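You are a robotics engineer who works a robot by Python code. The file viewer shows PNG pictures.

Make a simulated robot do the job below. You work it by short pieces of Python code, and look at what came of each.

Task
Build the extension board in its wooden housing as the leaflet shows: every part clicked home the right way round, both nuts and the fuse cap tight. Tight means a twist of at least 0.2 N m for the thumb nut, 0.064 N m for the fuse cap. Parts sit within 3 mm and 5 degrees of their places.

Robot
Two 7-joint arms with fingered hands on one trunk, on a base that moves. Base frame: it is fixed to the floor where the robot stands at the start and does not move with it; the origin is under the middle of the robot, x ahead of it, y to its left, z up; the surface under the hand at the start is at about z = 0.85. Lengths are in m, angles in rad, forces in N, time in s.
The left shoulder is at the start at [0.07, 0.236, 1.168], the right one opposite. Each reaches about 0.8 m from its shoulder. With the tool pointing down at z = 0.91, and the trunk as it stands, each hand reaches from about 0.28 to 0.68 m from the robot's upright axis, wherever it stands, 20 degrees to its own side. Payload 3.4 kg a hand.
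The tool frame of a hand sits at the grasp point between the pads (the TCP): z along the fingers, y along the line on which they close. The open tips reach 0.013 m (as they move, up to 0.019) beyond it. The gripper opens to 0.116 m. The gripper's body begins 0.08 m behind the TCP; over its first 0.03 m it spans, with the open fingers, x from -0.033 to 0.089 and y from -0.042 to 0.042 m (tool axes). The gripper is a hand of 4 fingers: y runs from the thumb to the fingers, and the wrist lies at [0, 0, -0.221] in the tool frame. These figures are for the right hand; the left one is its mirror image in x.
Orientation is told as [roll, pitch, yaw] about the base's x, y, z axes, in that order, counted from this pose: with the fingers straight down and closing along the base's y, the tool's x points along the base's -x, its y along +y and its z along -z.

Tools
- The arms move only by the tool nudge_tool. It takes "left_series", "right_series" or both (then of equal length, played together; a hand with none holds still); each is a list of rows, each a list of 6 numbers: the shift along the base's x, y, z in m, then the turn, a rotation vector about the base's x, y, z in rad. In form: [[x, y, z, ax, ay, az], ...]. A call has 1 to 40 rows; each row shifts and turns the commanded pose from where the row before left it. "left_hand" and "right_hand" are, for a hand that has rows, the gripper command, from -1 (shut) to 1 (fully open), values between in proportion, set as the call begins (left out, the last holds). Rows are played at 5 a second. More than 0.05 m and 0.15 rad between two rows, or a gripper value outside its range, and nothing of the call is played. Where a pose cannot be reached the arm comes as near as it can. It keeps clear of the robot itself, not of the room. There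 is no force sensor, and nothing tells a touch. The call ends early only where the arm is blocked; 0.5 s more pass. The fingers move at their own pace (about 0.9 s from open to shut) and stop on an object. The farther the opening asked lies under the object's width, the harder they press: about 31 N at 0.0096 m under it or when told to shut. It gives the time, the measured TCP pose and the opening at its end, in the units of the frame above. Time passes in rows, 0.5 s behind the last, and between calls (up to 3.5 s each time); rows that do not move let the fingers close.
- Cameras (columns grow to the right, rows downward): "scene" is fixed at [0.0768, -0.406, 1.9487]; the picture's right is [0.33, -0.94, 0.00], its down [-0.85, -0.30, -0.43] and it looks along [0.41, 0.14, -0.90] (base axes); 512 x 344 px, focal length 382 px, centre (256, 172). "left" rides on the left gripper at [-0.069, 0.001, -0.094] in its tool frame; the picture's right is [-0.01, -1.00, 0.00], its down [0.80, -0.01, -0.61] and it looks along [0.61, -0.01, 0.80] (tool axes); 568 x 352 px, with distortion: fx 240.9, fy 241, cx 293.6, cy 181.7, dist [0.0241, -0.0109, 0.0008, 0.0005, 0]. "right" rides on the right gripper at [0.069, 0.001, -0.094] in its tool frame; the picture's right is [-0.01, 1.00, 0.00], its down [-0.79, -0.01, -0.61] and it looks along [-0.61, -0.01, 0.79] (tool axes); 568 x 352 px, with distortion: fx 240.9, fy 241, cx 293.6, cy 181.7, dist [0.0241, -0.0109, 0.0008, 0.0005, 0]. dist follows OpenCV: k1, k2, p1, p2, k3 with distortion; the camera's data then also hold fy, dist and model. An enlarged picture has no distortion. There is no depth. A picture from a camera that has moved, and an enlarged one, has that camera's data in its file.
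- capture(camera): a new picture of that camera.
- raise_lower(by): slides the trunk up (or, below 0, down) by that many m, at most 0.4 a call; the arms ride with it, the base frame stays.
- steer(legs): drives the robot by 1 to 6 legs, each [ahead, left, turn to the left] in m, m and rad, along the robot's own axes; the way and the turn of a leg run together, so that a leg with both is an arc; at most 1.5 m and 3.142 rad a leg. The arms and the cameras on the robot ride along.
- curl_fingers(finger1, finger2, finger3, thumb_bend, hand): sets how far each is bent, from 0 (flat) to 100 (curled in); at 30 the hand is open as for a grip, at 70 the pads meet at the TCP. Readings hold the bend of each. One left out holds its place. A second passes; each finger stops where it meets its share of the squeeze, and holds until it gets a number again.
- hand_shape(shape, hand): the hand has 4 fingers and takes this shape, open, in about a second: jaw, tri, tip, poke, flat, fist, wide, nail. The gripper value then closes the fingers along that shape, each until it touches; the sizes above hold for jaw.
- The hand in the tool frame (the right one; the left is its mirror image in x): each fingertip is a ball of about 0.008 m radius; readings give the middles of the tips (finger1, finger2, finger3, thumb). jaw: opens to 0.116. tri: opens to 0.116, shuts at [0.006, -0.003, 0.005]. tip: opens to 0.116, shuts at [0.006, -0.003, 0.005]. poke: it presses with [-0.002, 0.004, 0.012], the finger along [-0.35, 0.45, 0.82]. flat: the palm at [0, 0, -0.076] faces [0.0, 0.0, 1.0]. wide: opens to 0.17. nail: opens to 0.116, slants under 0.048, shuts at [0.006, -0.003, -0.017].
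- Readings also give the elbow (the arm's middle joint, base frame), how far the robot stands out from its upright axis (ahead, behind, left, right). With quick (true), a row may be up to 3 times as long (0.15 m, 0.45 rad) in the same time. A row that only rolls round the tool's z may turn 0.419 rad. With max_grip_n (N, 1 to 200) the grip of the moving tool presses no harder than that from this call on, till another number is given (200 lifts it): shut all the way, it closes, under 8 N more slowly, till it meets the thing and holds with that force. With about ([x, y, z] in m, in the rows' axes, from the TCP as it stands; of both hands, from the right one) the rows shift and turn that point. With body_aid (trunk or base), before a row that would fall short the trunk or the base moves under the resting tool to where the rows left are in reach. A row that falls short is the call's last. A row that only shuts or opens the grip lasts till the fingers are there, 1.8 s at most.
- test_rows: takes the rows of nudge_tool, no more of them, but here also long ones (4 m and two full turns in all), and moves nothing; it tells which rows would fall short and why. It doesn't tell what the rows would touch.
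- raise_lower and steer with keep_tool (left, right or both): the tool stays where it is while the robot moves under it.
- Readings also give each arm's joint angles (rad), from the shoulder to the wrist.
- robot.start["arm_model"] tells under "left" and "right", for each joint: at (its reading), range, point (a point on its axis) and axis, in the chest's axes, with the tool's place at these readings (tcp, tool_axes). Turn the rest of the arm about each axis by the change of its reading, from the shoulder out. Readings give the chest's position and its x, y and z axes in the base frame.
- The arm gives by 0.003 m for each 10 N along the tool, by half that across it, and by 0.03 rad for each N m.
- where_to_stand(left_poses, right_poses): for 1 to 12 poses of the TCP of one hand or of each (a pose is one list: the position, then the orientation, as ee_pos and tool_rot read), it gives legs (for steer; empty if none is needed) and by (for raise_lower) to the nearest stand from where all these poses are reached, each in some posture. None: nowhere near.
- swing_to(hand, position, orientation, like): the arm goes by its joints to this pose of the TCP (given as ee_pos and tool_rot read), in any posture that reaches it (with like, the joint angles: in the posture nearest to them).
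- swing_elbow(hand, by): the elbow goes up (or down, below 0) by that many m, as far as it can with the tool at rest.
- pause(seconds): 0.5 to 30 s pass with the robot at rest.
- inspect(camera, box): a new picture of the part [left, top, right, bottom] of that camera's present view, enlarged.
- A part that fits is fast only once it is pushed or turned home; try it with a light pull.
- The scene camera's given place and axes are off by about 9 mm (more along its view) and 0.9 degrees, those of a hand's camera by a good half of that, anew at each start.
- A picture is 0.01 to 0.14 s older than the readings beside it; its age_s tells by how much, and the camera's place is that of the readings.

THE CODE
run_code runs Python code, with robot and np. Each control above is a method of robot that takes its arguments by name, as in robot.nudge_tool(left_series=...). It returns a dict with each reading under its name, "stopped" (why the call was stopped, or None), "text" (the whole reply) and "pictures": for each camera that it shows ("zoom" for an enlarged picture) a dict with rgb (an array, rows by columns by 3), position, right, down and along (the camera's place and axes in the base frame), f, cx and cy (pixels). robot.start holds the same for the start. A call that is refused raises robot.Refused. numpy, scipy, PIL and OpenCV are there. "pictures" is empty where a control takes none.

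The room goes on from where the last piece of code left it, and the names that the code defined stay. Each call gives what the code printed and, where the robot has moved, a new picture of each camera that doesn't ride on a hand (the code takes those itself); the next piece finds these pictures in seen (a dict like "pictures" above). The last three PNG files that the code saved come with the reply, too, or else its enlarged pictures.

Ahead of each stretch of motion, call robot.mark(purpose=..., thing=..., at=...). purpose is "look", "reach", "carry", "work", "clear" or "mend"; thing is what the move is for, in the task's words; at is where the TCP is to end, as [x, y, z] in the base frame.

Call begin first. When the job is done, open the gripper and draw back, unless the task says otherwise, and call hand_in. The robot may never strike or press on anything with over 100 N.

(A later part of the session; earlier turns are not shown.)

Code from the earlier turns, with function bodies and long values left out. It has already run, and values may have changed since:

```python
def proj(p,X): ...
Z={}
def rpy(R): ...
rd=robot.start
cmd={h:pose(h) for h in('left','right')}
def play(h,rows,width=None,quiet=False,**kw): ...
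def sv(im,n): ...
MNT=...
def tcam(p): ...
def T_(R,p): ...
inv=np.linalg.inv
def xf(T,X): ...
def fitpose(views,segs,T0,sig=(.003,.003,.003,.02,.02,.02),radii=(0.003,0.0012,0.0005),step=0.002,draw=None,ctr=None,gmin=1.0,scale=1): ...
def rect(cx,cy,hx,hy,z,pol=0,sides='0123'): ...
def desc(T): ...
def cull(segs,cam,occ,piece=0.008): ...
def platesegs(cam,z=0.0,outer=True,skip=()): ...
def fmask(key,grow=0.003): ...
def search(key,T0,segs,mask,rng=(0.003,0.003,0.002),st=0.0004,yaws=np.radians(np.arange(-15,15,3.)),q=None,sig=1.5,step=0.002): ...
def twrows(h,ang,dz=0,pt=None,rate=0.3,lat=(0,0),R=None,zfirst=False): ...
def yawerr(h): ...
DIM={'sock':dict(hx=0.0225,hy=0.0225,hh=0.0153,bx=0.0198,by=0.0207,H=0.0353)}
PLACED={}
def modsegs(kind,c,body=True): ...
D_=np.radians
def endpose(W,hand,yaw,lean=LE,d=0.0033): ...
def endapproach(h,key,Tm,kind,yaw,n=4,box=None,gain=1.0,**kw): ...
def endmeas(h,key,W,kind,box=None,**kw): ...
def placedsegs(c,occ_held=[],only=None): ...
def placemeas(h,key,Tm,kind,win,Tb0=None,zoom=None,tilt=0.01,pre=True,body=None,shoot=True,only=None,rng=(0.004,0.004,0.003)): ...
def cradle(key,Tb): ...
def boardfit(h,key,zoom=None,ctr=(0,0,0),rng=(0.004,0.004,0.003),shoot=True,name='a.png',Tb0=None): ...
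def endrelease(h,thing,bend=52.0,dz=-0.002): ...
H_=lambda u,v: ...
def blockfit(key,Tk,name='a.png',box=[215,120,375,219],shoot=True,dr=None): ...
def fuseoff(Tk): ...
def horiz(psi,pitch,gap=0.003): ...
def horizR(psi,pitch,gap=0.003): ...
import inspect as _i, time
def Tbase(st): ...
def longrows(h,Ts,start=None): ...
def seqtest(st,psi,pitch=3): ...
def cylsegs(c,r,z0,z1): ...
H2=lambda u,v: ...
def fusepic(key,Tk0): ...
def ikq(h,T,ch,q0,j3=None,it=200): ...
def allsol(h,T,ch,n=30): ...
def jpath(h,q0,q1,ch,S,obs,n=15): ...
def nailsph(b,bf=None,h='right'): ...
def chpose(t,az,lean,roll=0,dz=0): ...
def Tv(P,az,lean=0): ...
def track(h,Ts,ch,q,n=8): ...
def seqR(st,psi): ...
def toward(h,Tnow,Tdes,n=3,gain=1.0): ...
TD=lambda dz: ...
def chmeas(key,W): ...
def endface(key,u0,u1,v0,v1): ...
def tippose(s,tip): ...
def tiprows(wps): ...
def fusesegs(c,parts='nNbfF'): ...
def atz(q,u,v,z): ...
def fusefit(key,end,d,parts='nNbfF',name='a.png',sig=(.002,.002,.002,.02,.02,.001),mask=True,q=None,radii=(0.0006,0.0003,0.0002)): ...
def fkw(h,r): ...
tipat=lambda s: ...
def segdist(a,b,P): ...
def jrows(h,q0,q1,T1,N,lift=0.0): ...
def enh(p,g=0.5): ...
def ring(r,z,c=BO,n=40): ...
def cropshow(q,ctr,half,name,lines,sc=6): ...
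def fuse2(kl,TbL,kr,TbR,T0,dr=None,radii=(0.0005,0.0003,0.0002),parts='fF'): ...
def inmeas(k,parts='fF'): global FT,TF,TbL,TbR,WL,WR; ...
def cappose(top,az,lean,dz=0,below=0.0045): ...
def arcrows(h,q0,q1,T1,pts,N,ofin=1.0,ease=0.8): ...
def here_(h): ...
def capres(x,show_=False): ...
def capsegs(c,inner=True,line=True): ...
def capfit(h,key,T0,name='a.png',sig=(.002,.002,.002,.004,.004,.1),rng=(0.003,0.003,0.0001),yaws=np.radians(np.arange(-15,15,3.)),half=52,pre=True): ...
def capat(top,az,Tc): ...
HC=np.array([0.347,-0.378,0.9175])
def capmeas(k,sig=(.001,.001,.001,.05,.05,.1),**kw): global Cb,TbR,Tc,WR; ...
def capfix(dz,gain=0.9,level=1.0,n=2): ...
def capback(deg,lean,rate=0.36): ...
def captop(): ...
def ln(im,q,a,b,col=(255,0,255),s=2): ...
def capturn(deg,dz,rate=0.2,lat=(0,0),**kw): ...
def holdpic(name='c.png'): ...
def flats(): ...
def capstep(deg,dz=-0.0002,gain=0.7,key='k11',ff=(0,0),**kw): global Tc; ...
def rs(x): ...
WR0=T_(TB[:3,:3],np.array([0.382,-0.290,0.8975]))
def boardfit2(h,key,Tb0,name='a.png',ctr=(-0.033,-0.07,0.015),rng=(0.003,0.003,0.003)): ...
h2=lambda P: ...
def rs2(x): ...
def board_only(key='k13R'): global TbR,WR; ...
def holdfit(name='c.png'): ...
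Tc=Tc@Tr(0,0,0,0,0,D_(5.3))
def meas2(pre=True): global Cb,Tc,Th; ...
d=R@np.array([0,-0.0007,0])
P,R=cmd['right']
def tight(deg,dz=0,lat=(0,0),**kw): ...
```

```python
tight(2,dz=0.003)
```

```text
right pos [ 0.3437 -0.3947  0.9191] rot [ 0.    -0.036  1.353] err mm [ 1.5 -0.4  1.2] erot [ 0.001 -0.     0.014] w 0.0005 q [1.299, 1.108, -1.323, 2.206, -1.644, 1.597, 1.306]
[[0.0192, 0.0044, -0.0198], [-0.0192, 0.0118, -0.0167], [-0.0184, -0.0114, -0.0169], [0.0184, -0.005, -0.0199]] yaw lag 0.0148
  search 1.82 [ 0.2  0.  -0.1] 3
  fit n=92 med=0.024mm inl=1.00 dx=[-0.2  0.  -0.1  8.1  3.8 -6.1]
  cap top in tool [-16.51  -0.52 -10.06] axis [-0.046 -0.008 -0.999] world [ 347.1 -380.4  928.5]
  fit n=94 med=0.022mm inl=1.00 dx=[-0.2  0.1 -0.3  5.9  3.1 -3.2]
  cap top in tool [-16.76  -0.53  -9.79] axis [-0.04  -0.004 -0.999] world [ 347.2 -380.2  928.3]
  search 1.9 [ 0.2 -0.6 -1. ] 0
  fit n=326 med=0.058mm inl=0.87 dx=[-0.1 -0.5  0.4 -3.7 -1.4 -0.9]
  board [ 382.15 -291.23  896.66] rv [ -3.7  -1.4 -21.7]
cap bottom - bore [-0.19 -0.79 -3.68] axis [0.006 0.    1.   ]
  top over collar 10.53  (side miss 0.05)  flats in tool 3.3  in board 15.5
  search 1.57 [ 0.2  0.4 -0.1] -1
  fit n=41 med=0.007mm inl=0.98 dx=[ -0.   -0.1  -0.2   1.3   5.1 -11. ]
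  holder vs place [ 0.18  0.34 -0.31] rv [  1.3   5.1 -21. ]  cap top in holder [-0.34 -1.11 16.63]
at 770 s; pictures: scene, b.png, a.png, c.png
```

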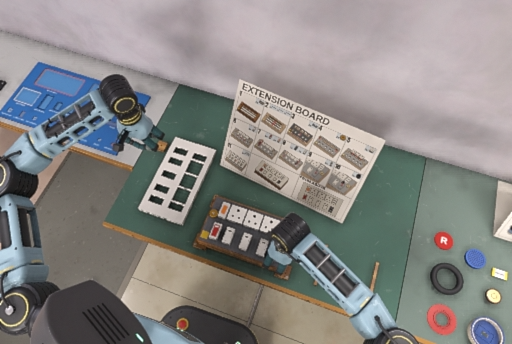

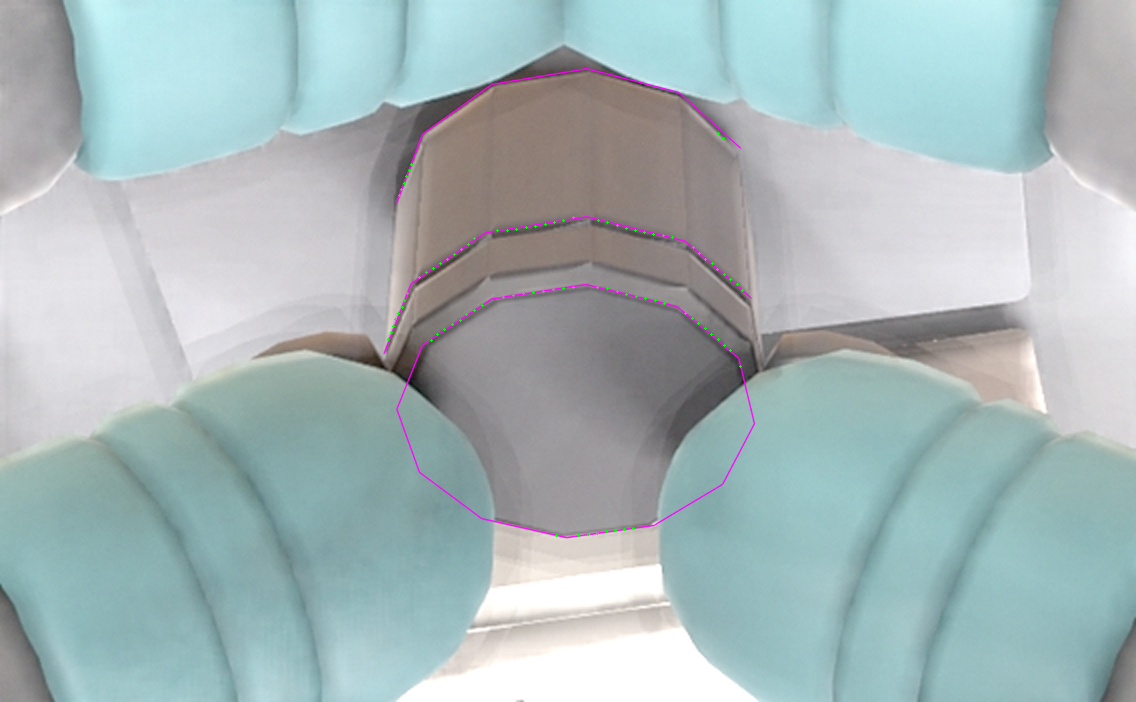

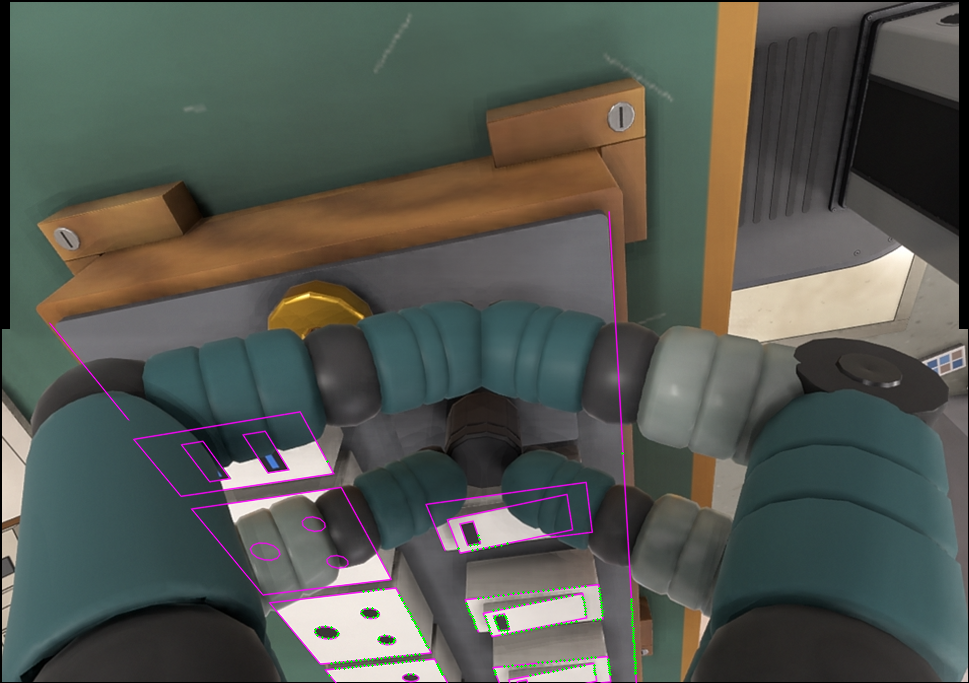

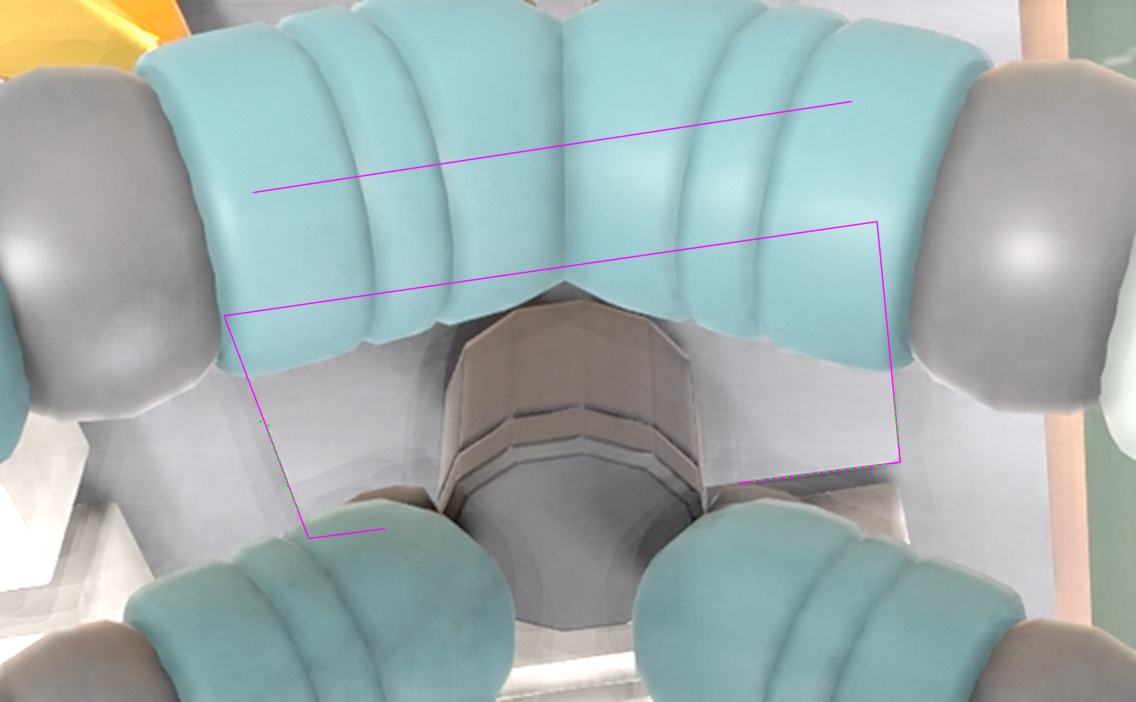

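```python
P,R=cmd['right'];robot.mark(purpose='work',thing='fuse holder',at=[float(x) for x in P+[0,0,0.003]])
play('right',[[0,0,0.0015,0,0,0]]*2);print(rd['right_fingertips']);meas2()
```

```text
right pos [ 0.3435 -0.395   0.9186] rot [ 0.001 -0.03   1.348] err mm [ 1.3 -0.7 -2.3] erot [-0.005  0.002  0.009] w 0.0004 q [1.3, 1.105, -1.321, 2.204, -1.642, 1.606, 1.312]
[[0.0192, 0.0044, -0.0198], [-0.0192, 0.0118, -0.0167], [-0.0184, -0.0114, -0.0169], [0.0184, -0.005, -0.0199]]
  search 1.81 [ 0.2 -0.2 -0.1] 0
  fit n=95 med=0.019mm inl=1.00 dx=[-0.1  0.   0.1  2.1  9.2  5.6]
  cap top in tool [-16.56  -0.41  -9.78] axis [-0.031 -0.007 -0.999] world [ 346.4 -380.   929.1]
  fit n=94 med=0.022mm inl=1.00 dx=[-0.5  0.3 -0.6 12.6  5.9 -4.9]
  cap top in tool [-17.08  -0.43  -9.21] axis [-0.02   0.002 -1.   ] world [ 346.5 -379.5  928.6]
  search 1.91 [-0.6 -0.6 -0.2] 0
  fit n=323 med=0.061mm inl=0.89 dx=[-0.1  0.2 -0.  -2.7 -3.1  0.5]
  board [ 381.34 -290.39  897.2 ] rv [ -2.7  -3.1 -20.3]
cap bottom - bore [-0.03 -0.65 -3.78] axis [-0.    -0.013  1.   ]
  top over collar 10.38  (side miss 0.13)  flats in tool 3.3  in board 15.2
  search 1.59 [0.2 0.  0.1] -1
  fit n=40 med=0.006mm inl=1.00 dx=[ -0.    0.1  -0.2   2.9   4.6 -12. ]
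  holder vs place [ 0.16  0.14 -0.1 ] rv [  3.    4.5 -22. ]  cap top in holder [-0.25 -0.95 16.32]
at 771 s; pictures: scene, b.png, a.png, c.png
```

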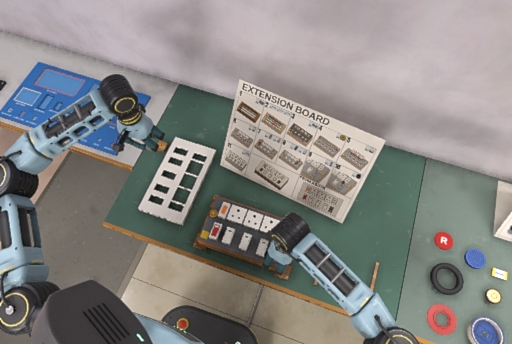

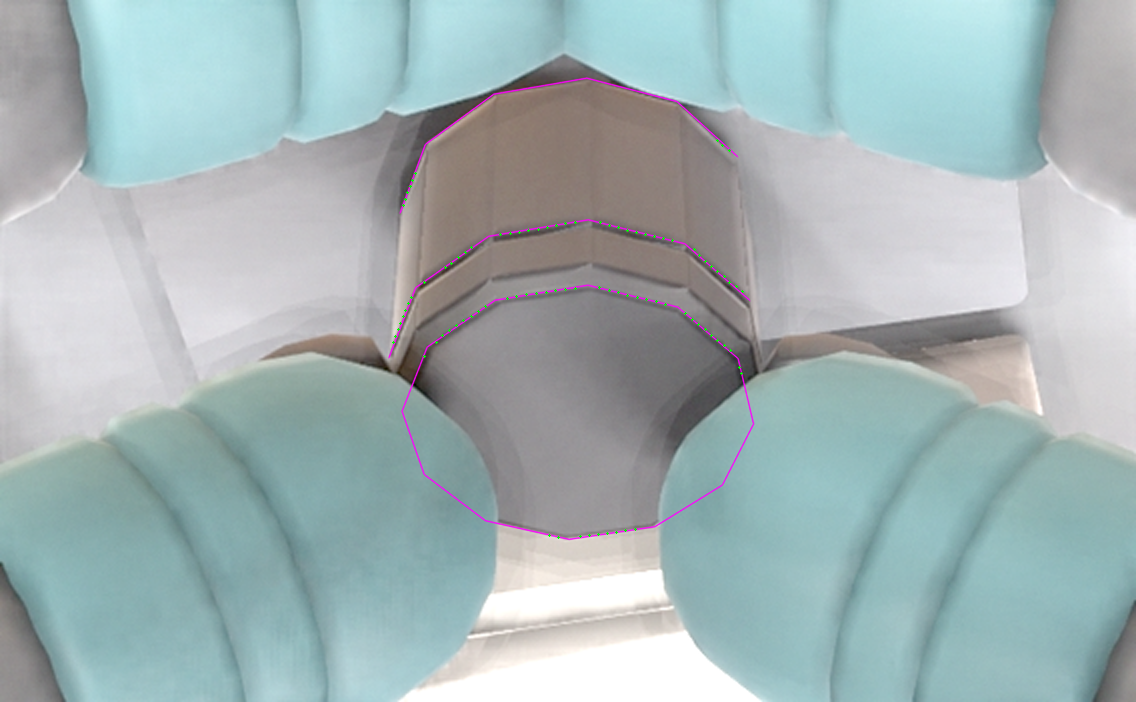

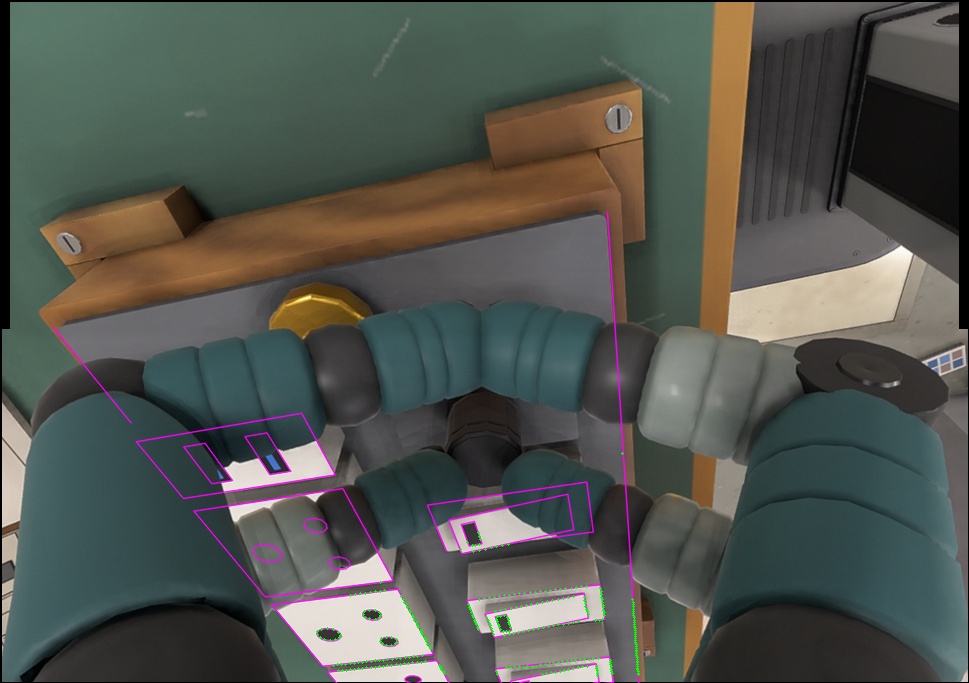

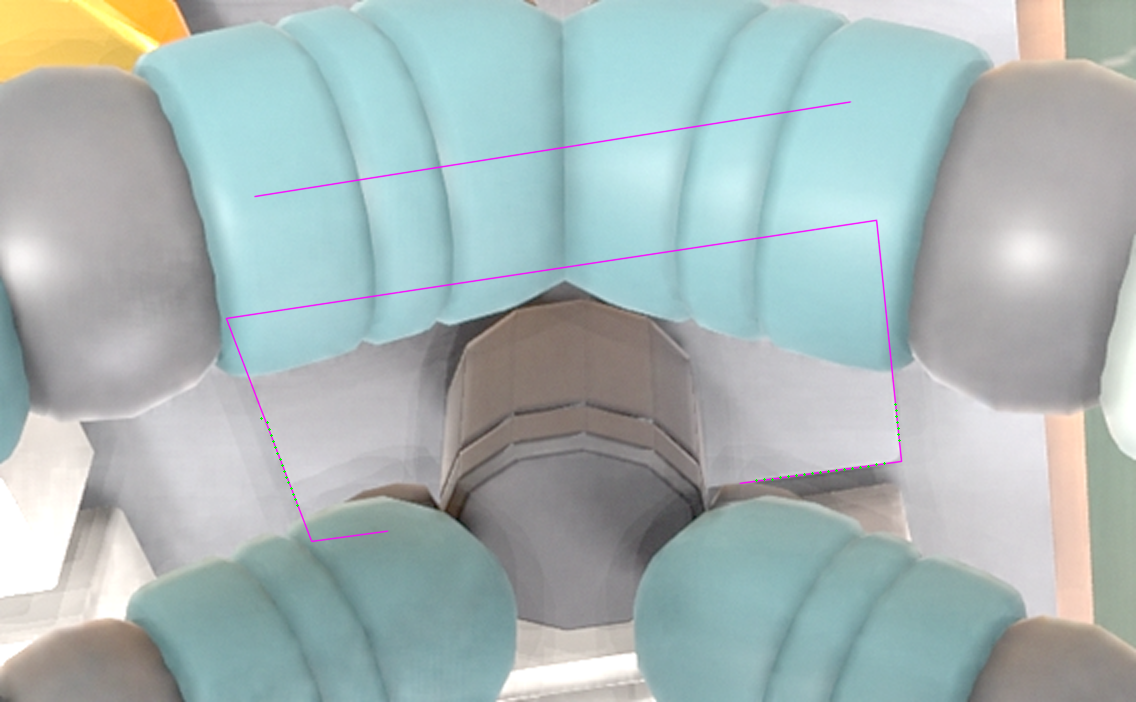

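```python
P,R=cmd['right'];robot.mark(purpose='clear',thing='fuse cap',at=[float(x) for x in P])
play('right',[[0,0,-0.001,0,0,0]],width=0.030);print(rd['right_fingertips']);Tc[:3,3]+=[0,0,0.001];meas2()
```

```text
right pos [ 0.3444 -0.3942  0.9199] rot [ 0.001 -0.03   1.34 ] err mm [ 2.2  0.1 -0. ] erot [-0.005  0.002  0.001] w 0.0295 q [1.302, 1.103, -1.321, 2.204, -1.641, 1.606, 1.321]
[[0.019, 0.021, -0.0178], [-0.019, 0.0218, -0.0183], [-0.0199, -0.0224, -0.0174], [0.0191, -0.0223, -0.0184]]
  search 1.67 [-1.2  0.6 -0.1] 0
  fit n=185 med=0.044mm inl=0.98 dx=[  0.2  -0.3   0.5  -5.9 -27.   22.2]
  cap top in tool [-18.1   -0.26  -8.58] axis [-0.047  0.009 -0.999] world [ 347.7 -377.8  929.4]
  fit n=183 med=0.045mm inl=1.00 dx=[  0.4  -0.2   0.5 -10.9  -5.5   3.5]
  cap top in tool [-17.62  -0.24  -9.13] axis [-0.057  0.002 -0.998] world [ 347.5 -378.3  929.9]
  search 1.92 [ 0.2  0.2 -0.2] 0
  fit n=449 med=0.058mm inl=0.88 dx=[-0.1 -0.3  0.6 -4.7 -4.6  0.7]
  board [ 382.14 -290.19  897.77] rv [ -4.8  -4.5 -20.1]
cap bottom - bore [ 0.12 -0.25 -3.1 ] axis [0.007 0.021 1.   ]
  top over collar 12.01  (side miss 0.21)  flats in tool 1.8  in board 16.2
  search 1.7 [0.4 0.8 0.1] -1
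  fit n=207 med=0.016mm inl=1.00 dx=[-0.1 -0.4  0.8  4.7  0.9  1.1]
  holder vs place [0.26 0.36 0.87] rv [ 4.7  0.9 -8.9]  cap top in holder [-0.05 -0.22 16.02]
at 771 s; pictures: scene, b.png, a.png, c.png
```

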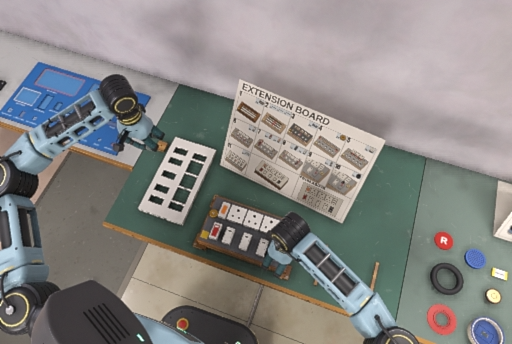

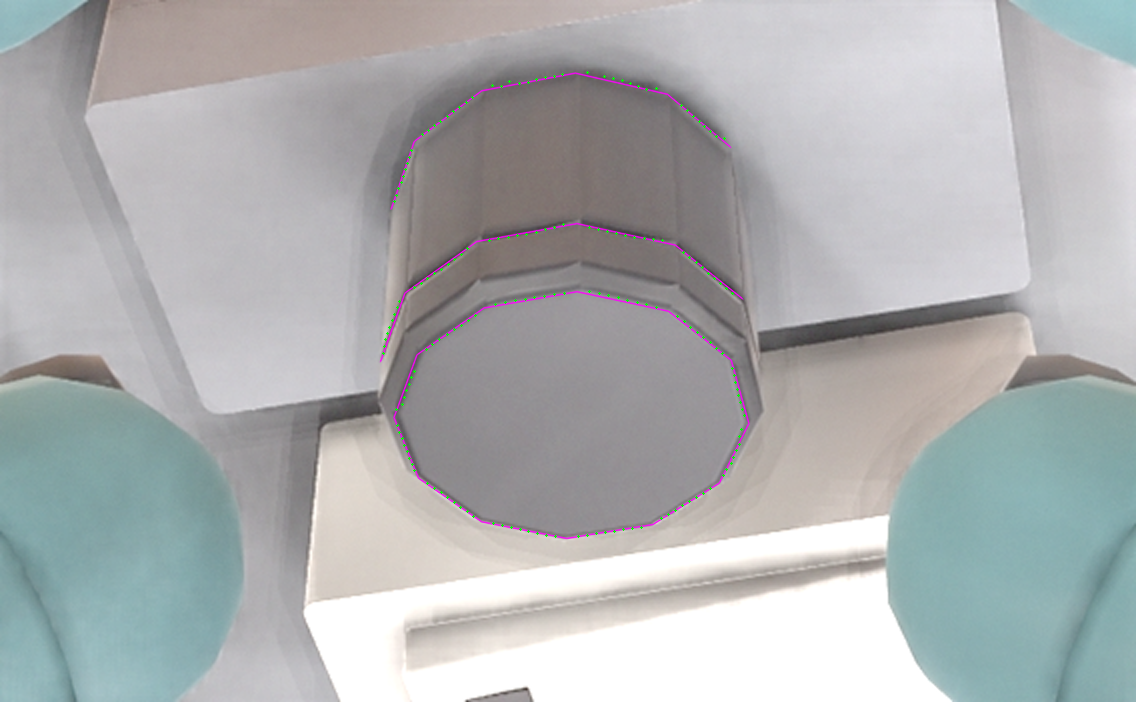

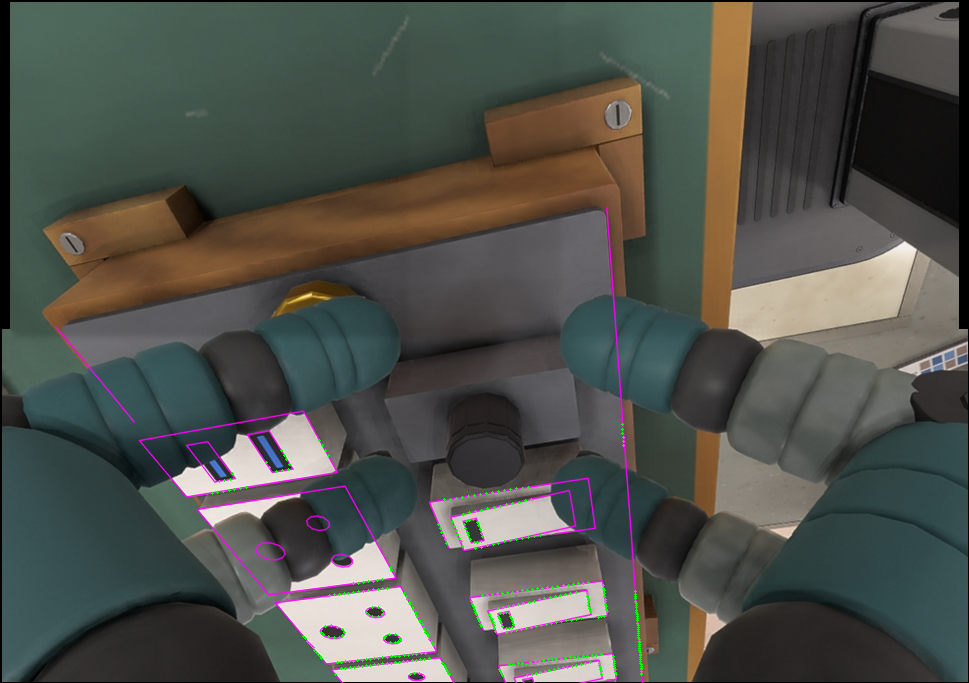

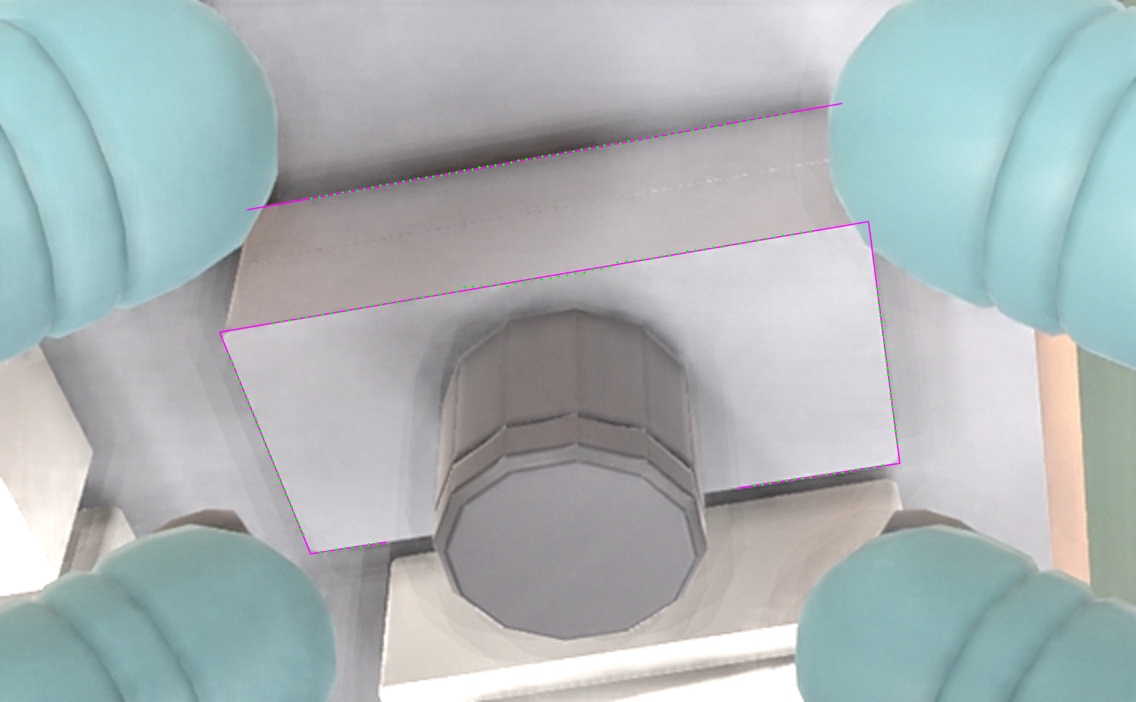

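```python
ks_=list(Z.keys());print(len(ks_))
for k in ks_[-75:]:
    p=Z[k]
    try:
        if p.get('cam')!='right' and p.get('cam')!='left': continue
        u=proj(p,HC)[0];H,W=p['rgb'].shape[:2];d=np.linalg.norm(HC-p['position'])
        if 0<u[0]<W and 0<u[1]<H and d<0.25: print(k,p['cam'],p['rgb'].shape[:2],'f',round(p['f']),'d',round(d,3),'dir',np.round((p['position']-HC)/d,2),'t',p['rd'].get('time'))
    except Exception as e: print(k,e)
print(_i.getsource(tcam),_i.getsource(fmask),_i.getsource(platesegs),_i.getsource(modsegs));print(DIM)
```

```text
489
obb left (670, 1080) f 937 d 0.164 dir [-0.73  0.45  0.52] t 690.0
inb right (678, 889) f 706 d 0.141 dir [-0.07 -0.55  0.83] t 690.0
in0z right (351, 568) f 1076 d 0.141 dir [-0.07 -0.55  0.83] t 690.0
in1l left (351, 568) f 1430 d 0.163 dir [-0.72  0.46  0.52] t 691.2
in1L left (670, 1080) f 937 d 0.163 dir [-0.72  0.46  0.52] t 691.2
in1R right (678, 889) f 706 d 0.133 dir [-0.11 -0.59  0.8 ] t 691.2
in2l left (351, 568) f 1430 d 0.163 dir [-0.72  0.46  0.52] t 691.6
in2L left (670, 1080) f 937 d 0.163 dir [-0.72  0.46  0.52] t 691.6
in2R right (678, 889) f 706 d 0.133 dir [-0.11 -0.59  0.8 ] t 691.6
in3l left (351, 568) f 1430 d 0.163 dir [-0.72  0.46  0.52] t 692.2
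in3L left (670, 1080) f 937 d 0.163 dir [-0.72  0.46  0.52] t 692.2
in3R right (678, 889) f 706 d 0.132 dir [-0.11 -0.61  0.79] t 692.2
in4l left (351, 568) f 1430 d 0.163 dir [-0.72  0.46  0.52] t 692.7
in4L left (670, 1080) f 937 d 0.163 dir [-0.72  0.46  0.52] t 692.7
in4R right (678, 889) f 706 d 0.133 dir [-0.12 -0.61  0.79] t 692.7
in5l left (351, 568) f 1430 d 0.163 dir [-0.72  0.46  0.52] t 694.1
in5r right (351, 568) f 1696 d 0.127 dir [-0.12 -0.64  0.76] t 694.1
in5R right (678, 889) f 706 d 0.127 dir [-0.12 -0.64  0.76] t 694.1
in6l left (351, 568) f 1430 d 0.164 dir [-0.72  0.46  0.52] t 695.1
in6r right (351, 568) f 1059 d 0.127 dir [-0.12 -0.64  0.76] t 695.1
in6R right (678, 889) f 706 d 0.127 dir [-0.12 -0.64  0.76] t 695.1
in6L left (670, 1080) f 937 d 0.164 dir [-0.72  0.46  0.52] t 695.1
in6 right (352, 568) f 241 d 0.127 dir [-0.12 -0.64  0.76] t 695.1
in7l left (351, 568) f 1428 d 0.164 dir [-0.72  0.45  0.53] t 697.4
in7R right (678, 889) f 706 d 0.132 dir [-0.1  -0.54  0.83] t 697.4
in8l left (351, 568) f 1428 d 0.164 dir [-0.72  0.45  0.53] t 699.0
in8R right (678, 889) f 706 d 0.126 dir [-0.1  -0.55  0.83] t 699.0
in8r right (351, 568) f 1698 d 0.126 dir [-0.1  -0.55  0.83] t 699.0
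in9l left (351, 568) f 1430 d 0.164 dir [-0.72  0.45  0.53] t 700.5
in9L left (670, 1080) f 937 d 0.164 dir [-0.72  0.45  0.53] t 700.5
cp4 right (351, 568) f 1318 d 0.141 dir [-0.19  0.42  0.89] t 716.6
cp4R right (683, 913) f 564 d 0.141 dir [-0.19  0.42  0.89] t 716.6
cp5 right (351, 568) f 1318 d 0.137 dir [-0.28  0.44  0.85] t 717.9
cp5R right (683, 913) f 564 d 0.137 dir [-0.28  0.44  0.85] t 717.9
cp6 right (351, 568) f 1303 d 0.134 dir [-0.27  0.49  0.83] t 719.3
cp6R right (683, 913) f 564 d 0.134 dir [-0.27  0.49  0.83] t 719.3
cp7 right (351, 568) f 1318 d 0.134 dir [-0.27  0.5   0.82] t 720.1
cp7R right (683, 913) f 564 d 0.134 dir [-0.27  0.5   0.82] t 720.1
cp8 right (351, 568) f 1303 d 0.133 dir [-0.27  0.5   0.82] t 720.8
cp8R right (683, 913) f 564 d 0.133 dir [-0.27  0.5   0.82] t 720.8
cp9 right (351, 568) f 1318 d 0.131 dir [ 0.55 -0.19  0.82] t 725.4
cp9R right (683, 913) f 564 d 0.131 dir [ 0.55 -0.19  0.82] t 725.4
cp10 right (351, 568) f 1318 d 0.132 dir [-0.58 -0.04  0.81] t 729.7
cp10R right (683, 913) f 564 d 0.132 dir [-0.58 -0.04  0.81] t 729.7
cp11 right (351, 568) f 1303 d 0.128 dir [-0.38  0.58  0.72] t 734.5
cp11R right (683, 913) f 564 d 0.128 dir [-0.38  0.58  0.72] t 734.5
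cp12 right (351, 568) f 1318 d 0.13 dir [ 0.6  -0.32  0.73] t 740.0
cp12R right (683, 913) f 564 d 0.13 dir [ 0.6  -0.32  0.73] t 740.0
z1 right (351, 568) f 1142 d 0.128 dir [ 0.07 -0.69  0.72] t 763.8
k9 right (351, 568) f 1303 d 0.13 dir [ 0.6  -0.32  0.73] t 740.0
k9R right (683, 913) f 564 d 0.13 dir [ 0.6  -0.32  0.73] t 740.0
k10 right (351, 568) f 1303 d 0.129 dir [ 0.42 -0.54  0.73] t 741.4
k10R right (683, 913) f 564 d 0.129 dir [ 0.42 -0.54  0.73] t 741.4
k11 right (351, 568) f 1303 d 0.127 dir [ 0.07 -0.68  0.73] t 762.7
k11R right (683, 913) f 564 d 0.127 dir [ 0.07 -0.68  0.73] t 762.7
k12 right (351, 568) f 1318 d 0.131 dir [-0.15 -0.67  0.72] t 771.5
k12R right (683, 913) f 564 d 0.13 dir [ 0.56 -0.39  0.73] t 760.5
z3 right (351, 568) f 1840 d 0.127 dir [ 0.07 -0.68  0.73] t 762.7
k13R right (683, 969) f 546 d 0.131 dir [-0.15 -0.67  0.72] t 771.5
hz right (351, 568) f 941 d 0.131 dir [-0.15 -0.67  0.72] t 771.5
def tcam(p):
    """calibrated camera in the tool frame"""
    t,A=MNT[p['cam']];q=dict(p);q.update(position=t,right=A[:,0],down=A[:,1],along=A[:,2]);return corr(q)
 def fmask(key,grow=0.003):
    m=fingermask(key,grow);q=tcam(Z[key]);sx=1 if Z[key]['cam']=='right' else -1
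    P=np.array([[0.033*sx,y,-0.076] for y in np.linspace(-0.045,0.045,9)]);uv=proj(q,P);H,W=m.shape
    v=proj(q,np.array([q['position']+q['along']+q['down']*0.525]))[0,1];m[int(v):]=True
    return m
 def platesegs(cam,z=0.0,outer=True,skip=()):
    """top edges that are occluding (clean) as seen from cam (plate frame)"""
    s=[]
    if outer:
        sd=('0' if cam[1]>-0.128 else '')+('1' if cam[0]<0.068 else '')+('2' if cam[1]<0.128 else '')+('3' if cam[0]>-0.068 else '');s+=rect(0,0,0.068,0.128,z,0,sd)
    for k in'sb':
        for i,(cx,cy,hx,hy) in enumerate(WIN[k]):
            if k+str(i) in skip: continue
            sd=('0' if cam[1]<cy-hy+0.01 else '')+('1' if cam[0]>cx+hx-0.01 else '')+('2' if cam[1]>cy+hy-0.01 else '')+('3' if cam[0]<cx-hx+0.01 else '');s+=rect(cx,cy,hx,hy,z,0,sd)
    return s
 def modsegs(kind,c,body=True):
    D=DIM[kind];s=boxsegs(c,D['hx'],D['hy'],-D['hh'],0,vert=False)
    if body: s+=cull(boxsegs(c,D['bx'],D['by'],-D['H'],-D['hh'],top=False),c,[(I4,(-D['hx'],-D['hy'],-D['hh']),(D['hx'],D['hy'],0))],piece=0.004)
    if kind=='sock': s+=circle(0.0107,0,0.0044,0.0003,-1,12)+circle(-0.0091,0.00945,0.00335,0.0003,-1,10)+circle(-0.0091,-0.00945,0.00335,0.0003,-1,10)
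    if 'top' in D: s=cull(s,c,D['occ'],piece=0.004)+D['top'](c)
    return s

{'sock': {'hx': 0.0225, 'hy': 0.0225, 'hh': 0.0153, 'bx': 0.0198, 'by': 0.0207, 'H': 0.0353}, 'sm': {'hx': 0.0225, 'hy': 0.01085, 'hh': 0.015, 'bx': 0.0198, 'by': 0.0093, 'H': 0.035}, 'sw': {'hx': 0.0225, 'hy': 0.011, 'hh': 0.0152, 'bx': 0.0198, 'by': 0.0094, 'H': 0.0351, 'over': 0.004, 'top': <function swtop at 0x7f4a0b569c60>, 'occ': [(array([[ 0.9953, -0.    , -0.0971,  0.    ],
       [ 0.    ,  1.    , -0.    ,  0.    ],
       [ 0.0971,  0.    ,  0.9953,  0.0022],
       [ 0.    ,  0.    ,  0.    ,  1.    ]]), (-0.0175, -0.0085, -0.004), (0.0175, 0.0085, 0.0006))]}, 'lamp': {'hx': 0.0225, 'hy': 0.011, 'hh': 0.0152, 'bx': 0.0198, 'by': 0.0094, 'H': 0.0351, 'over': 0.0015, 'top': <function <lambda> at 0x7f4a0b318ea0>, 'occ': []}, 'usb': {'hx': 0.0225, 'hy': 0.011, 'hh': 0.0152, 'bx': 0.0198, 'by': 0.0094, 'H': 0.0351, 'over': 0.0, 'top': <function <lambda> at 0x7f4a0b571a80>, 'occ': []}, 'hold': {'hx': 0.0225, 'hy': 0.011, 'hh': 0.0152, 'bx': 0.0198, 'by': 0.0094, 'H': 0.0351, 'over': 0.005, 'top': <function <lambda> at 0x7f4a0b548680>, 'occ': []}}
at 771 s; pictures: none, as the robot has not moved
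```

```python
def toolT_at(key):
    r=Z[key]['rd'];h=Z[key]['cam'];return T_(rpy(r[h+'_tool_rot']) if False else np.eye(3),np.zeros(3))
def camT_world(p): return T_(np.stack([p['right'],p['down'],p['along']],1),np.array(p['position']))
def relfit(key,mods=('s4',),name=None,capocc=True):
    p=Z[key];q=tcam(p);t,A=MNT[p['cam']];Tt=camT_world(p)@inv(T_(np.stack([p['right'],p['down'],p['along']],1),np.array(p['position'])))
    Tt=camT_world(p)@inv(T_(A,t))
    hold=PLACED.pop('s4')
    try: Tb=boardfit2(p['cam'],key,inv(Tt)@WR0,rng=(0.004,0.004,0.003))
    finally: PLACED['s4']=hold
    m=fmask(key,0.001);dr={}
    for k in mods:
        Th0=Tb@PLACED[k][1];c=xf(inv(Th0),q['position']);segs=rect(0,0,0.0225,0.011,0)
        for sx,sy in((1,0),(-1,0),(0,1),(0,-1)):
            if sx*c[0]+sy*c[1]>(0.0225 if sx else 0.011)+0.015:
                segs.append(((sx*0.0225,-0.011,-0.015),(sx*0.0225,0.011,-0.015),0) if sx else ((-0.0225,sy*0.011,-0.015),(0.0225,sy*0.011,-0.015),0))
        oc=[(np.eye(4),(-0.0095,-0.0095,0.0005),(0.0095,0.0095,0.02))] if k=='s4' else DIM[PLACED[k][0]]['occ']
        segs=cull(segs,c,oc,piece=0.003)
        Th=search(key,Th0,segs,m,(0.0012,0.0012,0.0001),st=0.0002,yaws=[-0.01,0,0.01],step=0.001,sig=1.0)
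        Th=fitpose([(key,q,m)],segs,Th,sig=(.001,.001,.001,.005,.005,.02),radii=(0.0005,0.0003,0.0003),step=0.0007,draw=dr,scale=1,gmin=0.3)
        o=(inv(Th0)@Th)[:3,3];v=c/np.linalg.norm(c);hh=o[2]-v[2]*(o[:2]@v[:2])/(v[:2]@v[:2])
        print(key,k,desc(inv(Th0)@Th),'height if centred %.2f'%(hh*1000))
    if name: sv(dr[key],name)
import io,contextlib
for key,nm in(('in7R',None),('in8R','b.png'),('in2R',None),('cp4R',None),('cp5R',None),('k13R','c.png')):
    f=io.StringIO()
    with contextlib.redirect_stdout(f):
        try: relfit(key,('s4','s3'),nm)
        except Exception as e: print(key,'ERR',e)
    print('\n'.join(l for l in f.getvalue().split('\n') if l.startswith(key) or 'fit n' in l))
```

```text
fit n=320 med=0.086mm inl=0.81 dx=[ 0.1 -0.8  0.2  0.3 -0.4  3.1]
  fit n=147 med=0.022mm inl=0.95 dx=[ 0.2 -0.   0.1  6.5  0.2 -1.3]
in7R s4 [-0.04 -0.02  0.  ] rv [ 6.5  0.2 -1.3] height if centred -0.03
  fit n=63 med=0.008mm inl=1.00 dx=[-0.  -0.5 -0.  -0.2  0.5  0.8]
in7R s3 [-0.04 -0.11  0.09] rv [-0.2  0.5  0.8] height if centred -0.02
  fit n=403 med=0.084mm inl=0.79 dx=[-0.2  0.4 -0.3  1.3  1.3 -4.7]
  fit n=135 med=0.029mm inl=0.93 dx=[-0.2  0.2 -0.4  3.   0.4 -0.9]
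in8R s4 [-0.01  0.25 -0.32] rv [ 3.   0.4 -0.9] height if centred 0.01
  fit n=69 med=0.004mm inl=1.00 dx=[-0.2  0.2  0.2 -0.   0.5 -8.2]
in8R s3 [-0.02 -0.04  0.07] rv [-0.   0.5  1.8] height if centred 0.03
  fit n=416 med=0.076mm inl=0.84 dx=[-0.   0.4 -0.4  1.6 -0.1 -3.8]
  fit n=111 med=0.039mm inl=0.97 dx=[ 0.   0.4 -0.7  4.4 -0.2 -0.8]
in2R s4 [-0.2   0.6  -0.76] rv [ 4.4 -0.2 -0.8] height if centred -0.06
  fit n=112 med=0.010mm inl=0.96 dx=[ 0.2 -0.5  0.2  0.   0.   1.8]
in2R s3 [-0.03 -0.1   0.09] rv [0.  0.  1.8] height if centred -0.00
  fit n=263 med=0.042mm inl=0.90 dx=[-0.3  0.1  0.2 -1.9  1.  -1. ]
  fit n=26 med=0.022mm inl=0.96 dx=[-0.2 -0.4  0.1 -0.3 -0.1  7.6]
cp4R s4 [ 0.   -0.38  0.02] rv [-0.3 -0.1 -2.4] height if centred 0.75
  fit n=118 med=0.032mm inl=0.84 dx=[-0.3  0.4  1.5 -1.8  2.3  4.7]
cp4R s3 [-0.51  0.56  1.63] rv [-1.8  2.3  4.7] height if centred -1.36
  fit n=196 med=0.035mm inl=0.95 dx=[-0.3 -0.2  0.6 -1.3  2.7 -1.3]
  fit n=30 med=0.022mm inl=0.93 dx=[-0.1 -0.  -0.  -0.  -0.1 -2.9]
cp5R s4 [-0.08 -0.03  0.07] rv [-0.  -0.1 -2.9] height if centred 0.04
  fit n=128 med=0.026mm inl=0.99 dx=[-0.1 -0.1  0.3  1.1 -1.4 -2.7]
cp5R s3 [-0.07  0.06  0.2 ] rv [ 1.1 -1.4  7.3] height if centred -0.05
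  fit n=449 med=0.058mm inl=0.88 dx=[ 0.  -0.2  0.4 -4.4 -5.6  1.4]
  fit n=198 med=0.033mm inl=0.95 dx=[-0.1 -0.4  0.7  5.9 -0.5 -0.7]
k13R s4 [0.29 0.37 0.78] rv [  5.9  -0.5 -10.7] height if centred 1.29
  fit n=126 med=0.012mm inl=0.90 dx=[ 0.3  0.2 -0.1  3.7  0.5 -5.6]
k13R s3 [ 0.12  0.2  -0.2 ] rv [3.7 0.5 4.4] height if centred -0.02
at 771 s; pictures: b.png, a.png, c.png
```

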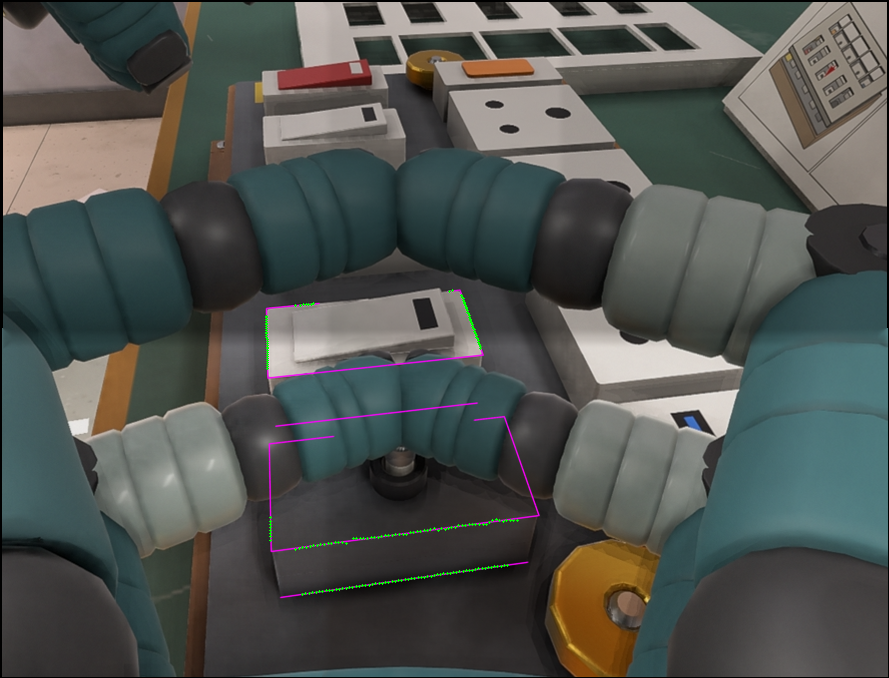

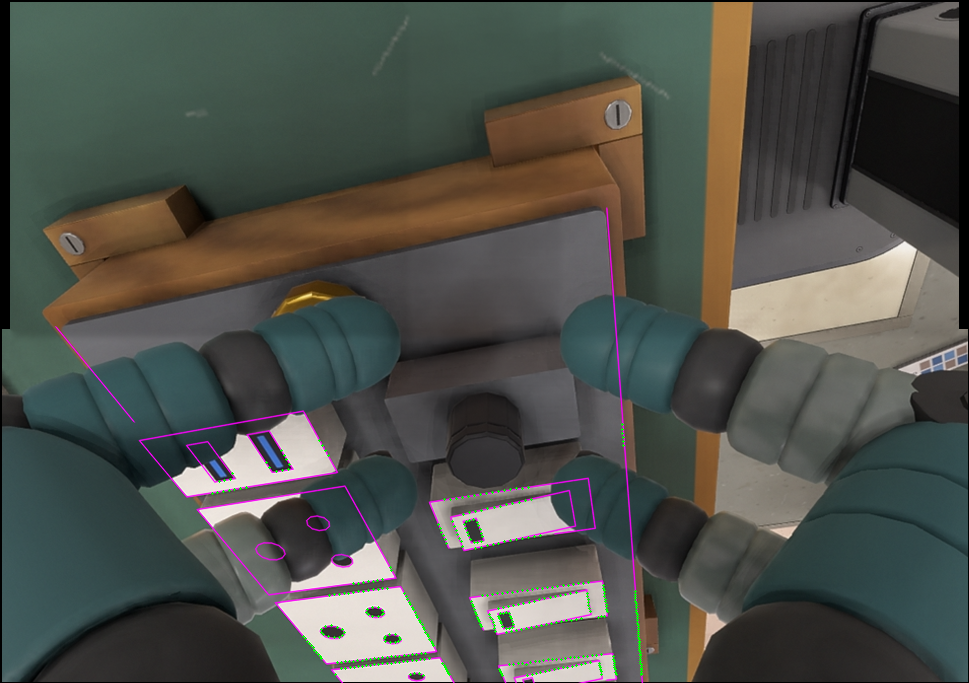

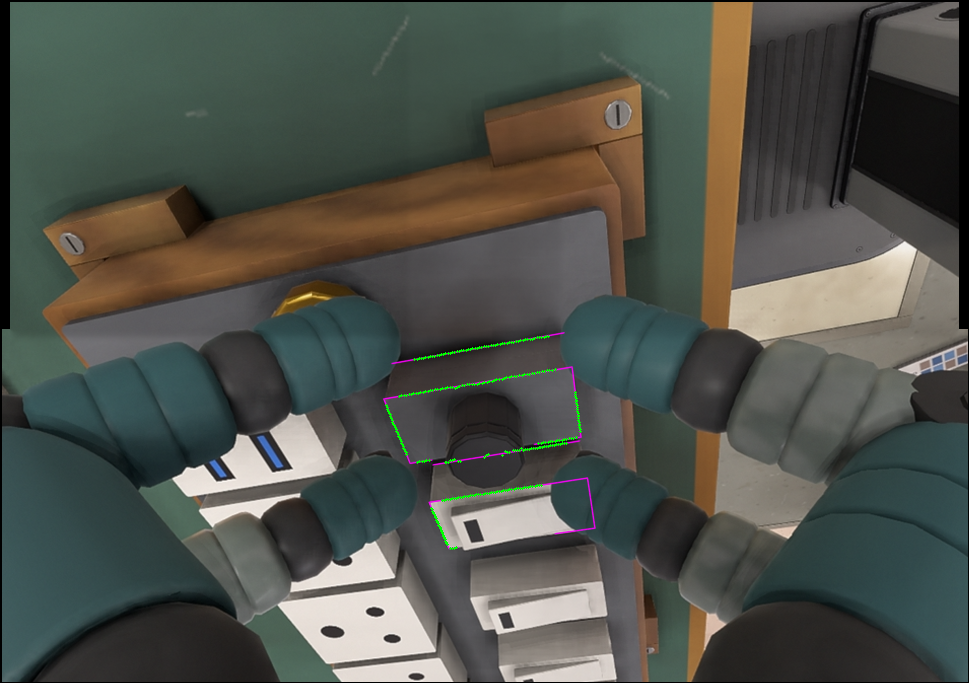

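```python
import types
fs=[k for k,v in globals().items() if isinstance(v,types.FunctionType)];print(fs)
print([k for k in Z.keys()][250:420])
```

```text
['save', 'zoom', 'ray', 'bp', 'proj', 'tri', 'zz', 'show', 'O', 'Rrpy', 'rpy', 'Rz', 'Ry_', 'pose', 'fk', 'upd', 'stat', 'path', 'applyrows', 'gv', 'play', 'go', 'test', 'cap', 'tiles', 'stitch', 'mosaic', 'least_squares', 'samp', 'fimg', 'edge', 'isect', 'quad', 'blob', 'addq', 'addb', 'addp', 'corr', 'C', 'BA', 'ortho', 'grid', 'og', 'sv', 'wall', 'enh', 'toolcam', 'planeview', 'ln', 'chestpose', 'ik', 'Rx', 'Ryy', 'leg_to', 'resync', 'drive', 'camA', 'h', 'tcam', 'tpose', 'ballline', 'strip', 'here', 'sync', 'dn', 'grip', 'plane_of', 'Hw', 'before', 'T_', 'xf', 'knuckle', 'fingermask', 'boxmask', 'fitpose', 'rect', 'desc', 'insul', 'barfit', 'servo', 'Tr', 'camT', 'handmask', 'barfit2', 'Rh', 'tcp_for', 'Rn', 'wallx', 'handpts', 'infit', 'fingerspheres', 'wallclr', 'bardes', 'visible', 'cull', 'wallsocc', 'hmodel', 'barmeas', 'seatmeas', 'pad', 'play2', 'rr', 'chest', 'manifold', 'margin', 'asif', 'platesegs', 'circle', 'gw', 'fn', 'tipmask', 'platemask', 'fmask', 'circ', 'platemeas', 'quick', 'nutsegs', 'nutfit', 'nutpts', 'shift', 'nutmask', 'boardfit', 'bsegs', 'mv', 'nutrel', 'nutmodel', 'search', 'tipsmask', 'nutauto', 'regrip', 'twist', 'twrows', 'back', 'stroke', 'crop', 'proud', 'studc', 'upT', 'handsph', 'bdist', 'clr', 'Rt_', 'nuttgt', 'levelR', 'platefit', 'nutrelL', 'cropL', 'okgrip', 'yawerr', 'o2w', 'sockpose', 'obstacles', 'boxsegs', 'modsegs', 'modfit', 'toolT', 'approach', 'slot', 'occs', 'placemeas', 'hoverpose', 'Ri', 'fix', 'gapshow', 'prof', 'leave', 'pickmeas', 'grab', 'enter', 'home', 'pathclr', 'yawrows', 'hh_clr', 'chest_at', 'brd', 'evalst', 'wire', 'tipped', 'pinchpose', 'both', 'ptsm', 'res_',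 'swtop', 'after', 'guess', 'objclr', 'endpose', 'endapproach', 'endmeas', 'placedsegs', 'cradle', 'endrelease', 'H_', 'blockfit', 'rs', 'fuseoff', 'horiz', 'horizR', 'Tbase', 'longrows', 'seqtest', 'cylsegs', 'H2', 'fusepic', 'ikq', 'allsol', 'jpath', 'nailsph', 'chpose', 'Tv', 'track', 'seqR', 'toward', 'TD', 'chmeas', 'endface', 'tippose', 'tiprows', 'fusesegs', 'atz', 'fusefit', 'fkw', 'tipat', 'segdist', 'jrows', 'holdfit', 'fuse2', 'ring', 'cropshow', 'inmeas', 'cappose', 'arcrows', 'here_', 'capres', 'capsegs', 'capfit', 'capat', 'capmeas', 'capfix', 'capturn', 'capback', 'captop', 'holdpic', 'capstep', 'flats', 'boardfit2', 'h2', 'rs2', 'board_only', 'meas2', 'tight', 'toolT_at', 'camT_world', 'relfit']
['l0', 's0', 'g3', 'g3a', 'swc', 'p3', 'p3b', 'p3c', 'p3d', 'p3e', 'p3f', 'r0', 'c0', 'r1', 'c1', 'r2', 'c2', 'c3', 'c4', 'c5', 'q3', 'q3b', 'q3c', 'k0', 's1', 'b0', 'k1', 'b1', 'b2a', 'b2', 'q2', 'q2b', 'q2c', 'q2d', 'a0', 'a1', 'fz0', 'cv0', 'a2a', 'a2', 'q1', 'q1c', 'q1d', 'lf', 'or', 'us', 'o0', 'o1', 'o2', 'ob', 'obz', 'capz', 'ob2', 'ob3', 'r3', 'rs', 'rs1', 'hb', 'hb2', 'cn', 'cn2', 'rs2', 'rz', 'rs3', 'rs4', 'rs5', 'rs6', 'rs7', 'rs8', 'rs9', 'rs10', 'cb', 'cf', 'cr', 'rs11', 'rs12', 'rs13', 'rs14', 'bd0', 'rs15', 'rs16', 'rs17', 'rs18', 'rs19', 'rs20', 'bd1', 'bd2', 'lz', 'u0', 'u1', 'u2', 'u3', 'ub', 'ub2', 'ub3', 'ub4', 'bd3', 'h0', 'h1', 'h2', 'hb3', 'bd4', 'fz1', 'cz1', 'lf9', 'lf9b', 'f0', 'f1', 'f2', 'f3', 'f4', 'f5', 'f6', 'fz2', 'fs0', 'fz1z', 'fz2z', 'fz3z', 'fz4z', 'fz5z', 'fz6z', 'fl0', 'fz7z', 'fz8', 'fz8z', 'fz9z', 'fs9z', 'fs10z', 'ch0', 'ch1', 'ch1z', 'ch2', 'ch2z', 'ch3', 'ch3z', 'ch4', 'ch4z', 'ch5', 'ch5z', 'ch6z', 'ch7z', 'ch8z', 'ch8', 'ch9z', 'ch10z', 'tp1z', 'tp1', 'fs11z', 'tp2z', 'pk1z', 'pk2z', 'pk3z', 'pk4z', 'pk5z', 'pk6z', 'pk7z',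 'tq0z', 'tq1z', 'tq2z', 'tmp', 'tq3z', 'ob0', 'in0', 'ob0z', 'obb', 'inb', 'in0z', 'in1l', 'in1r', 'in1L']
at 771 s; pictures: none, as the robot has not moved
```

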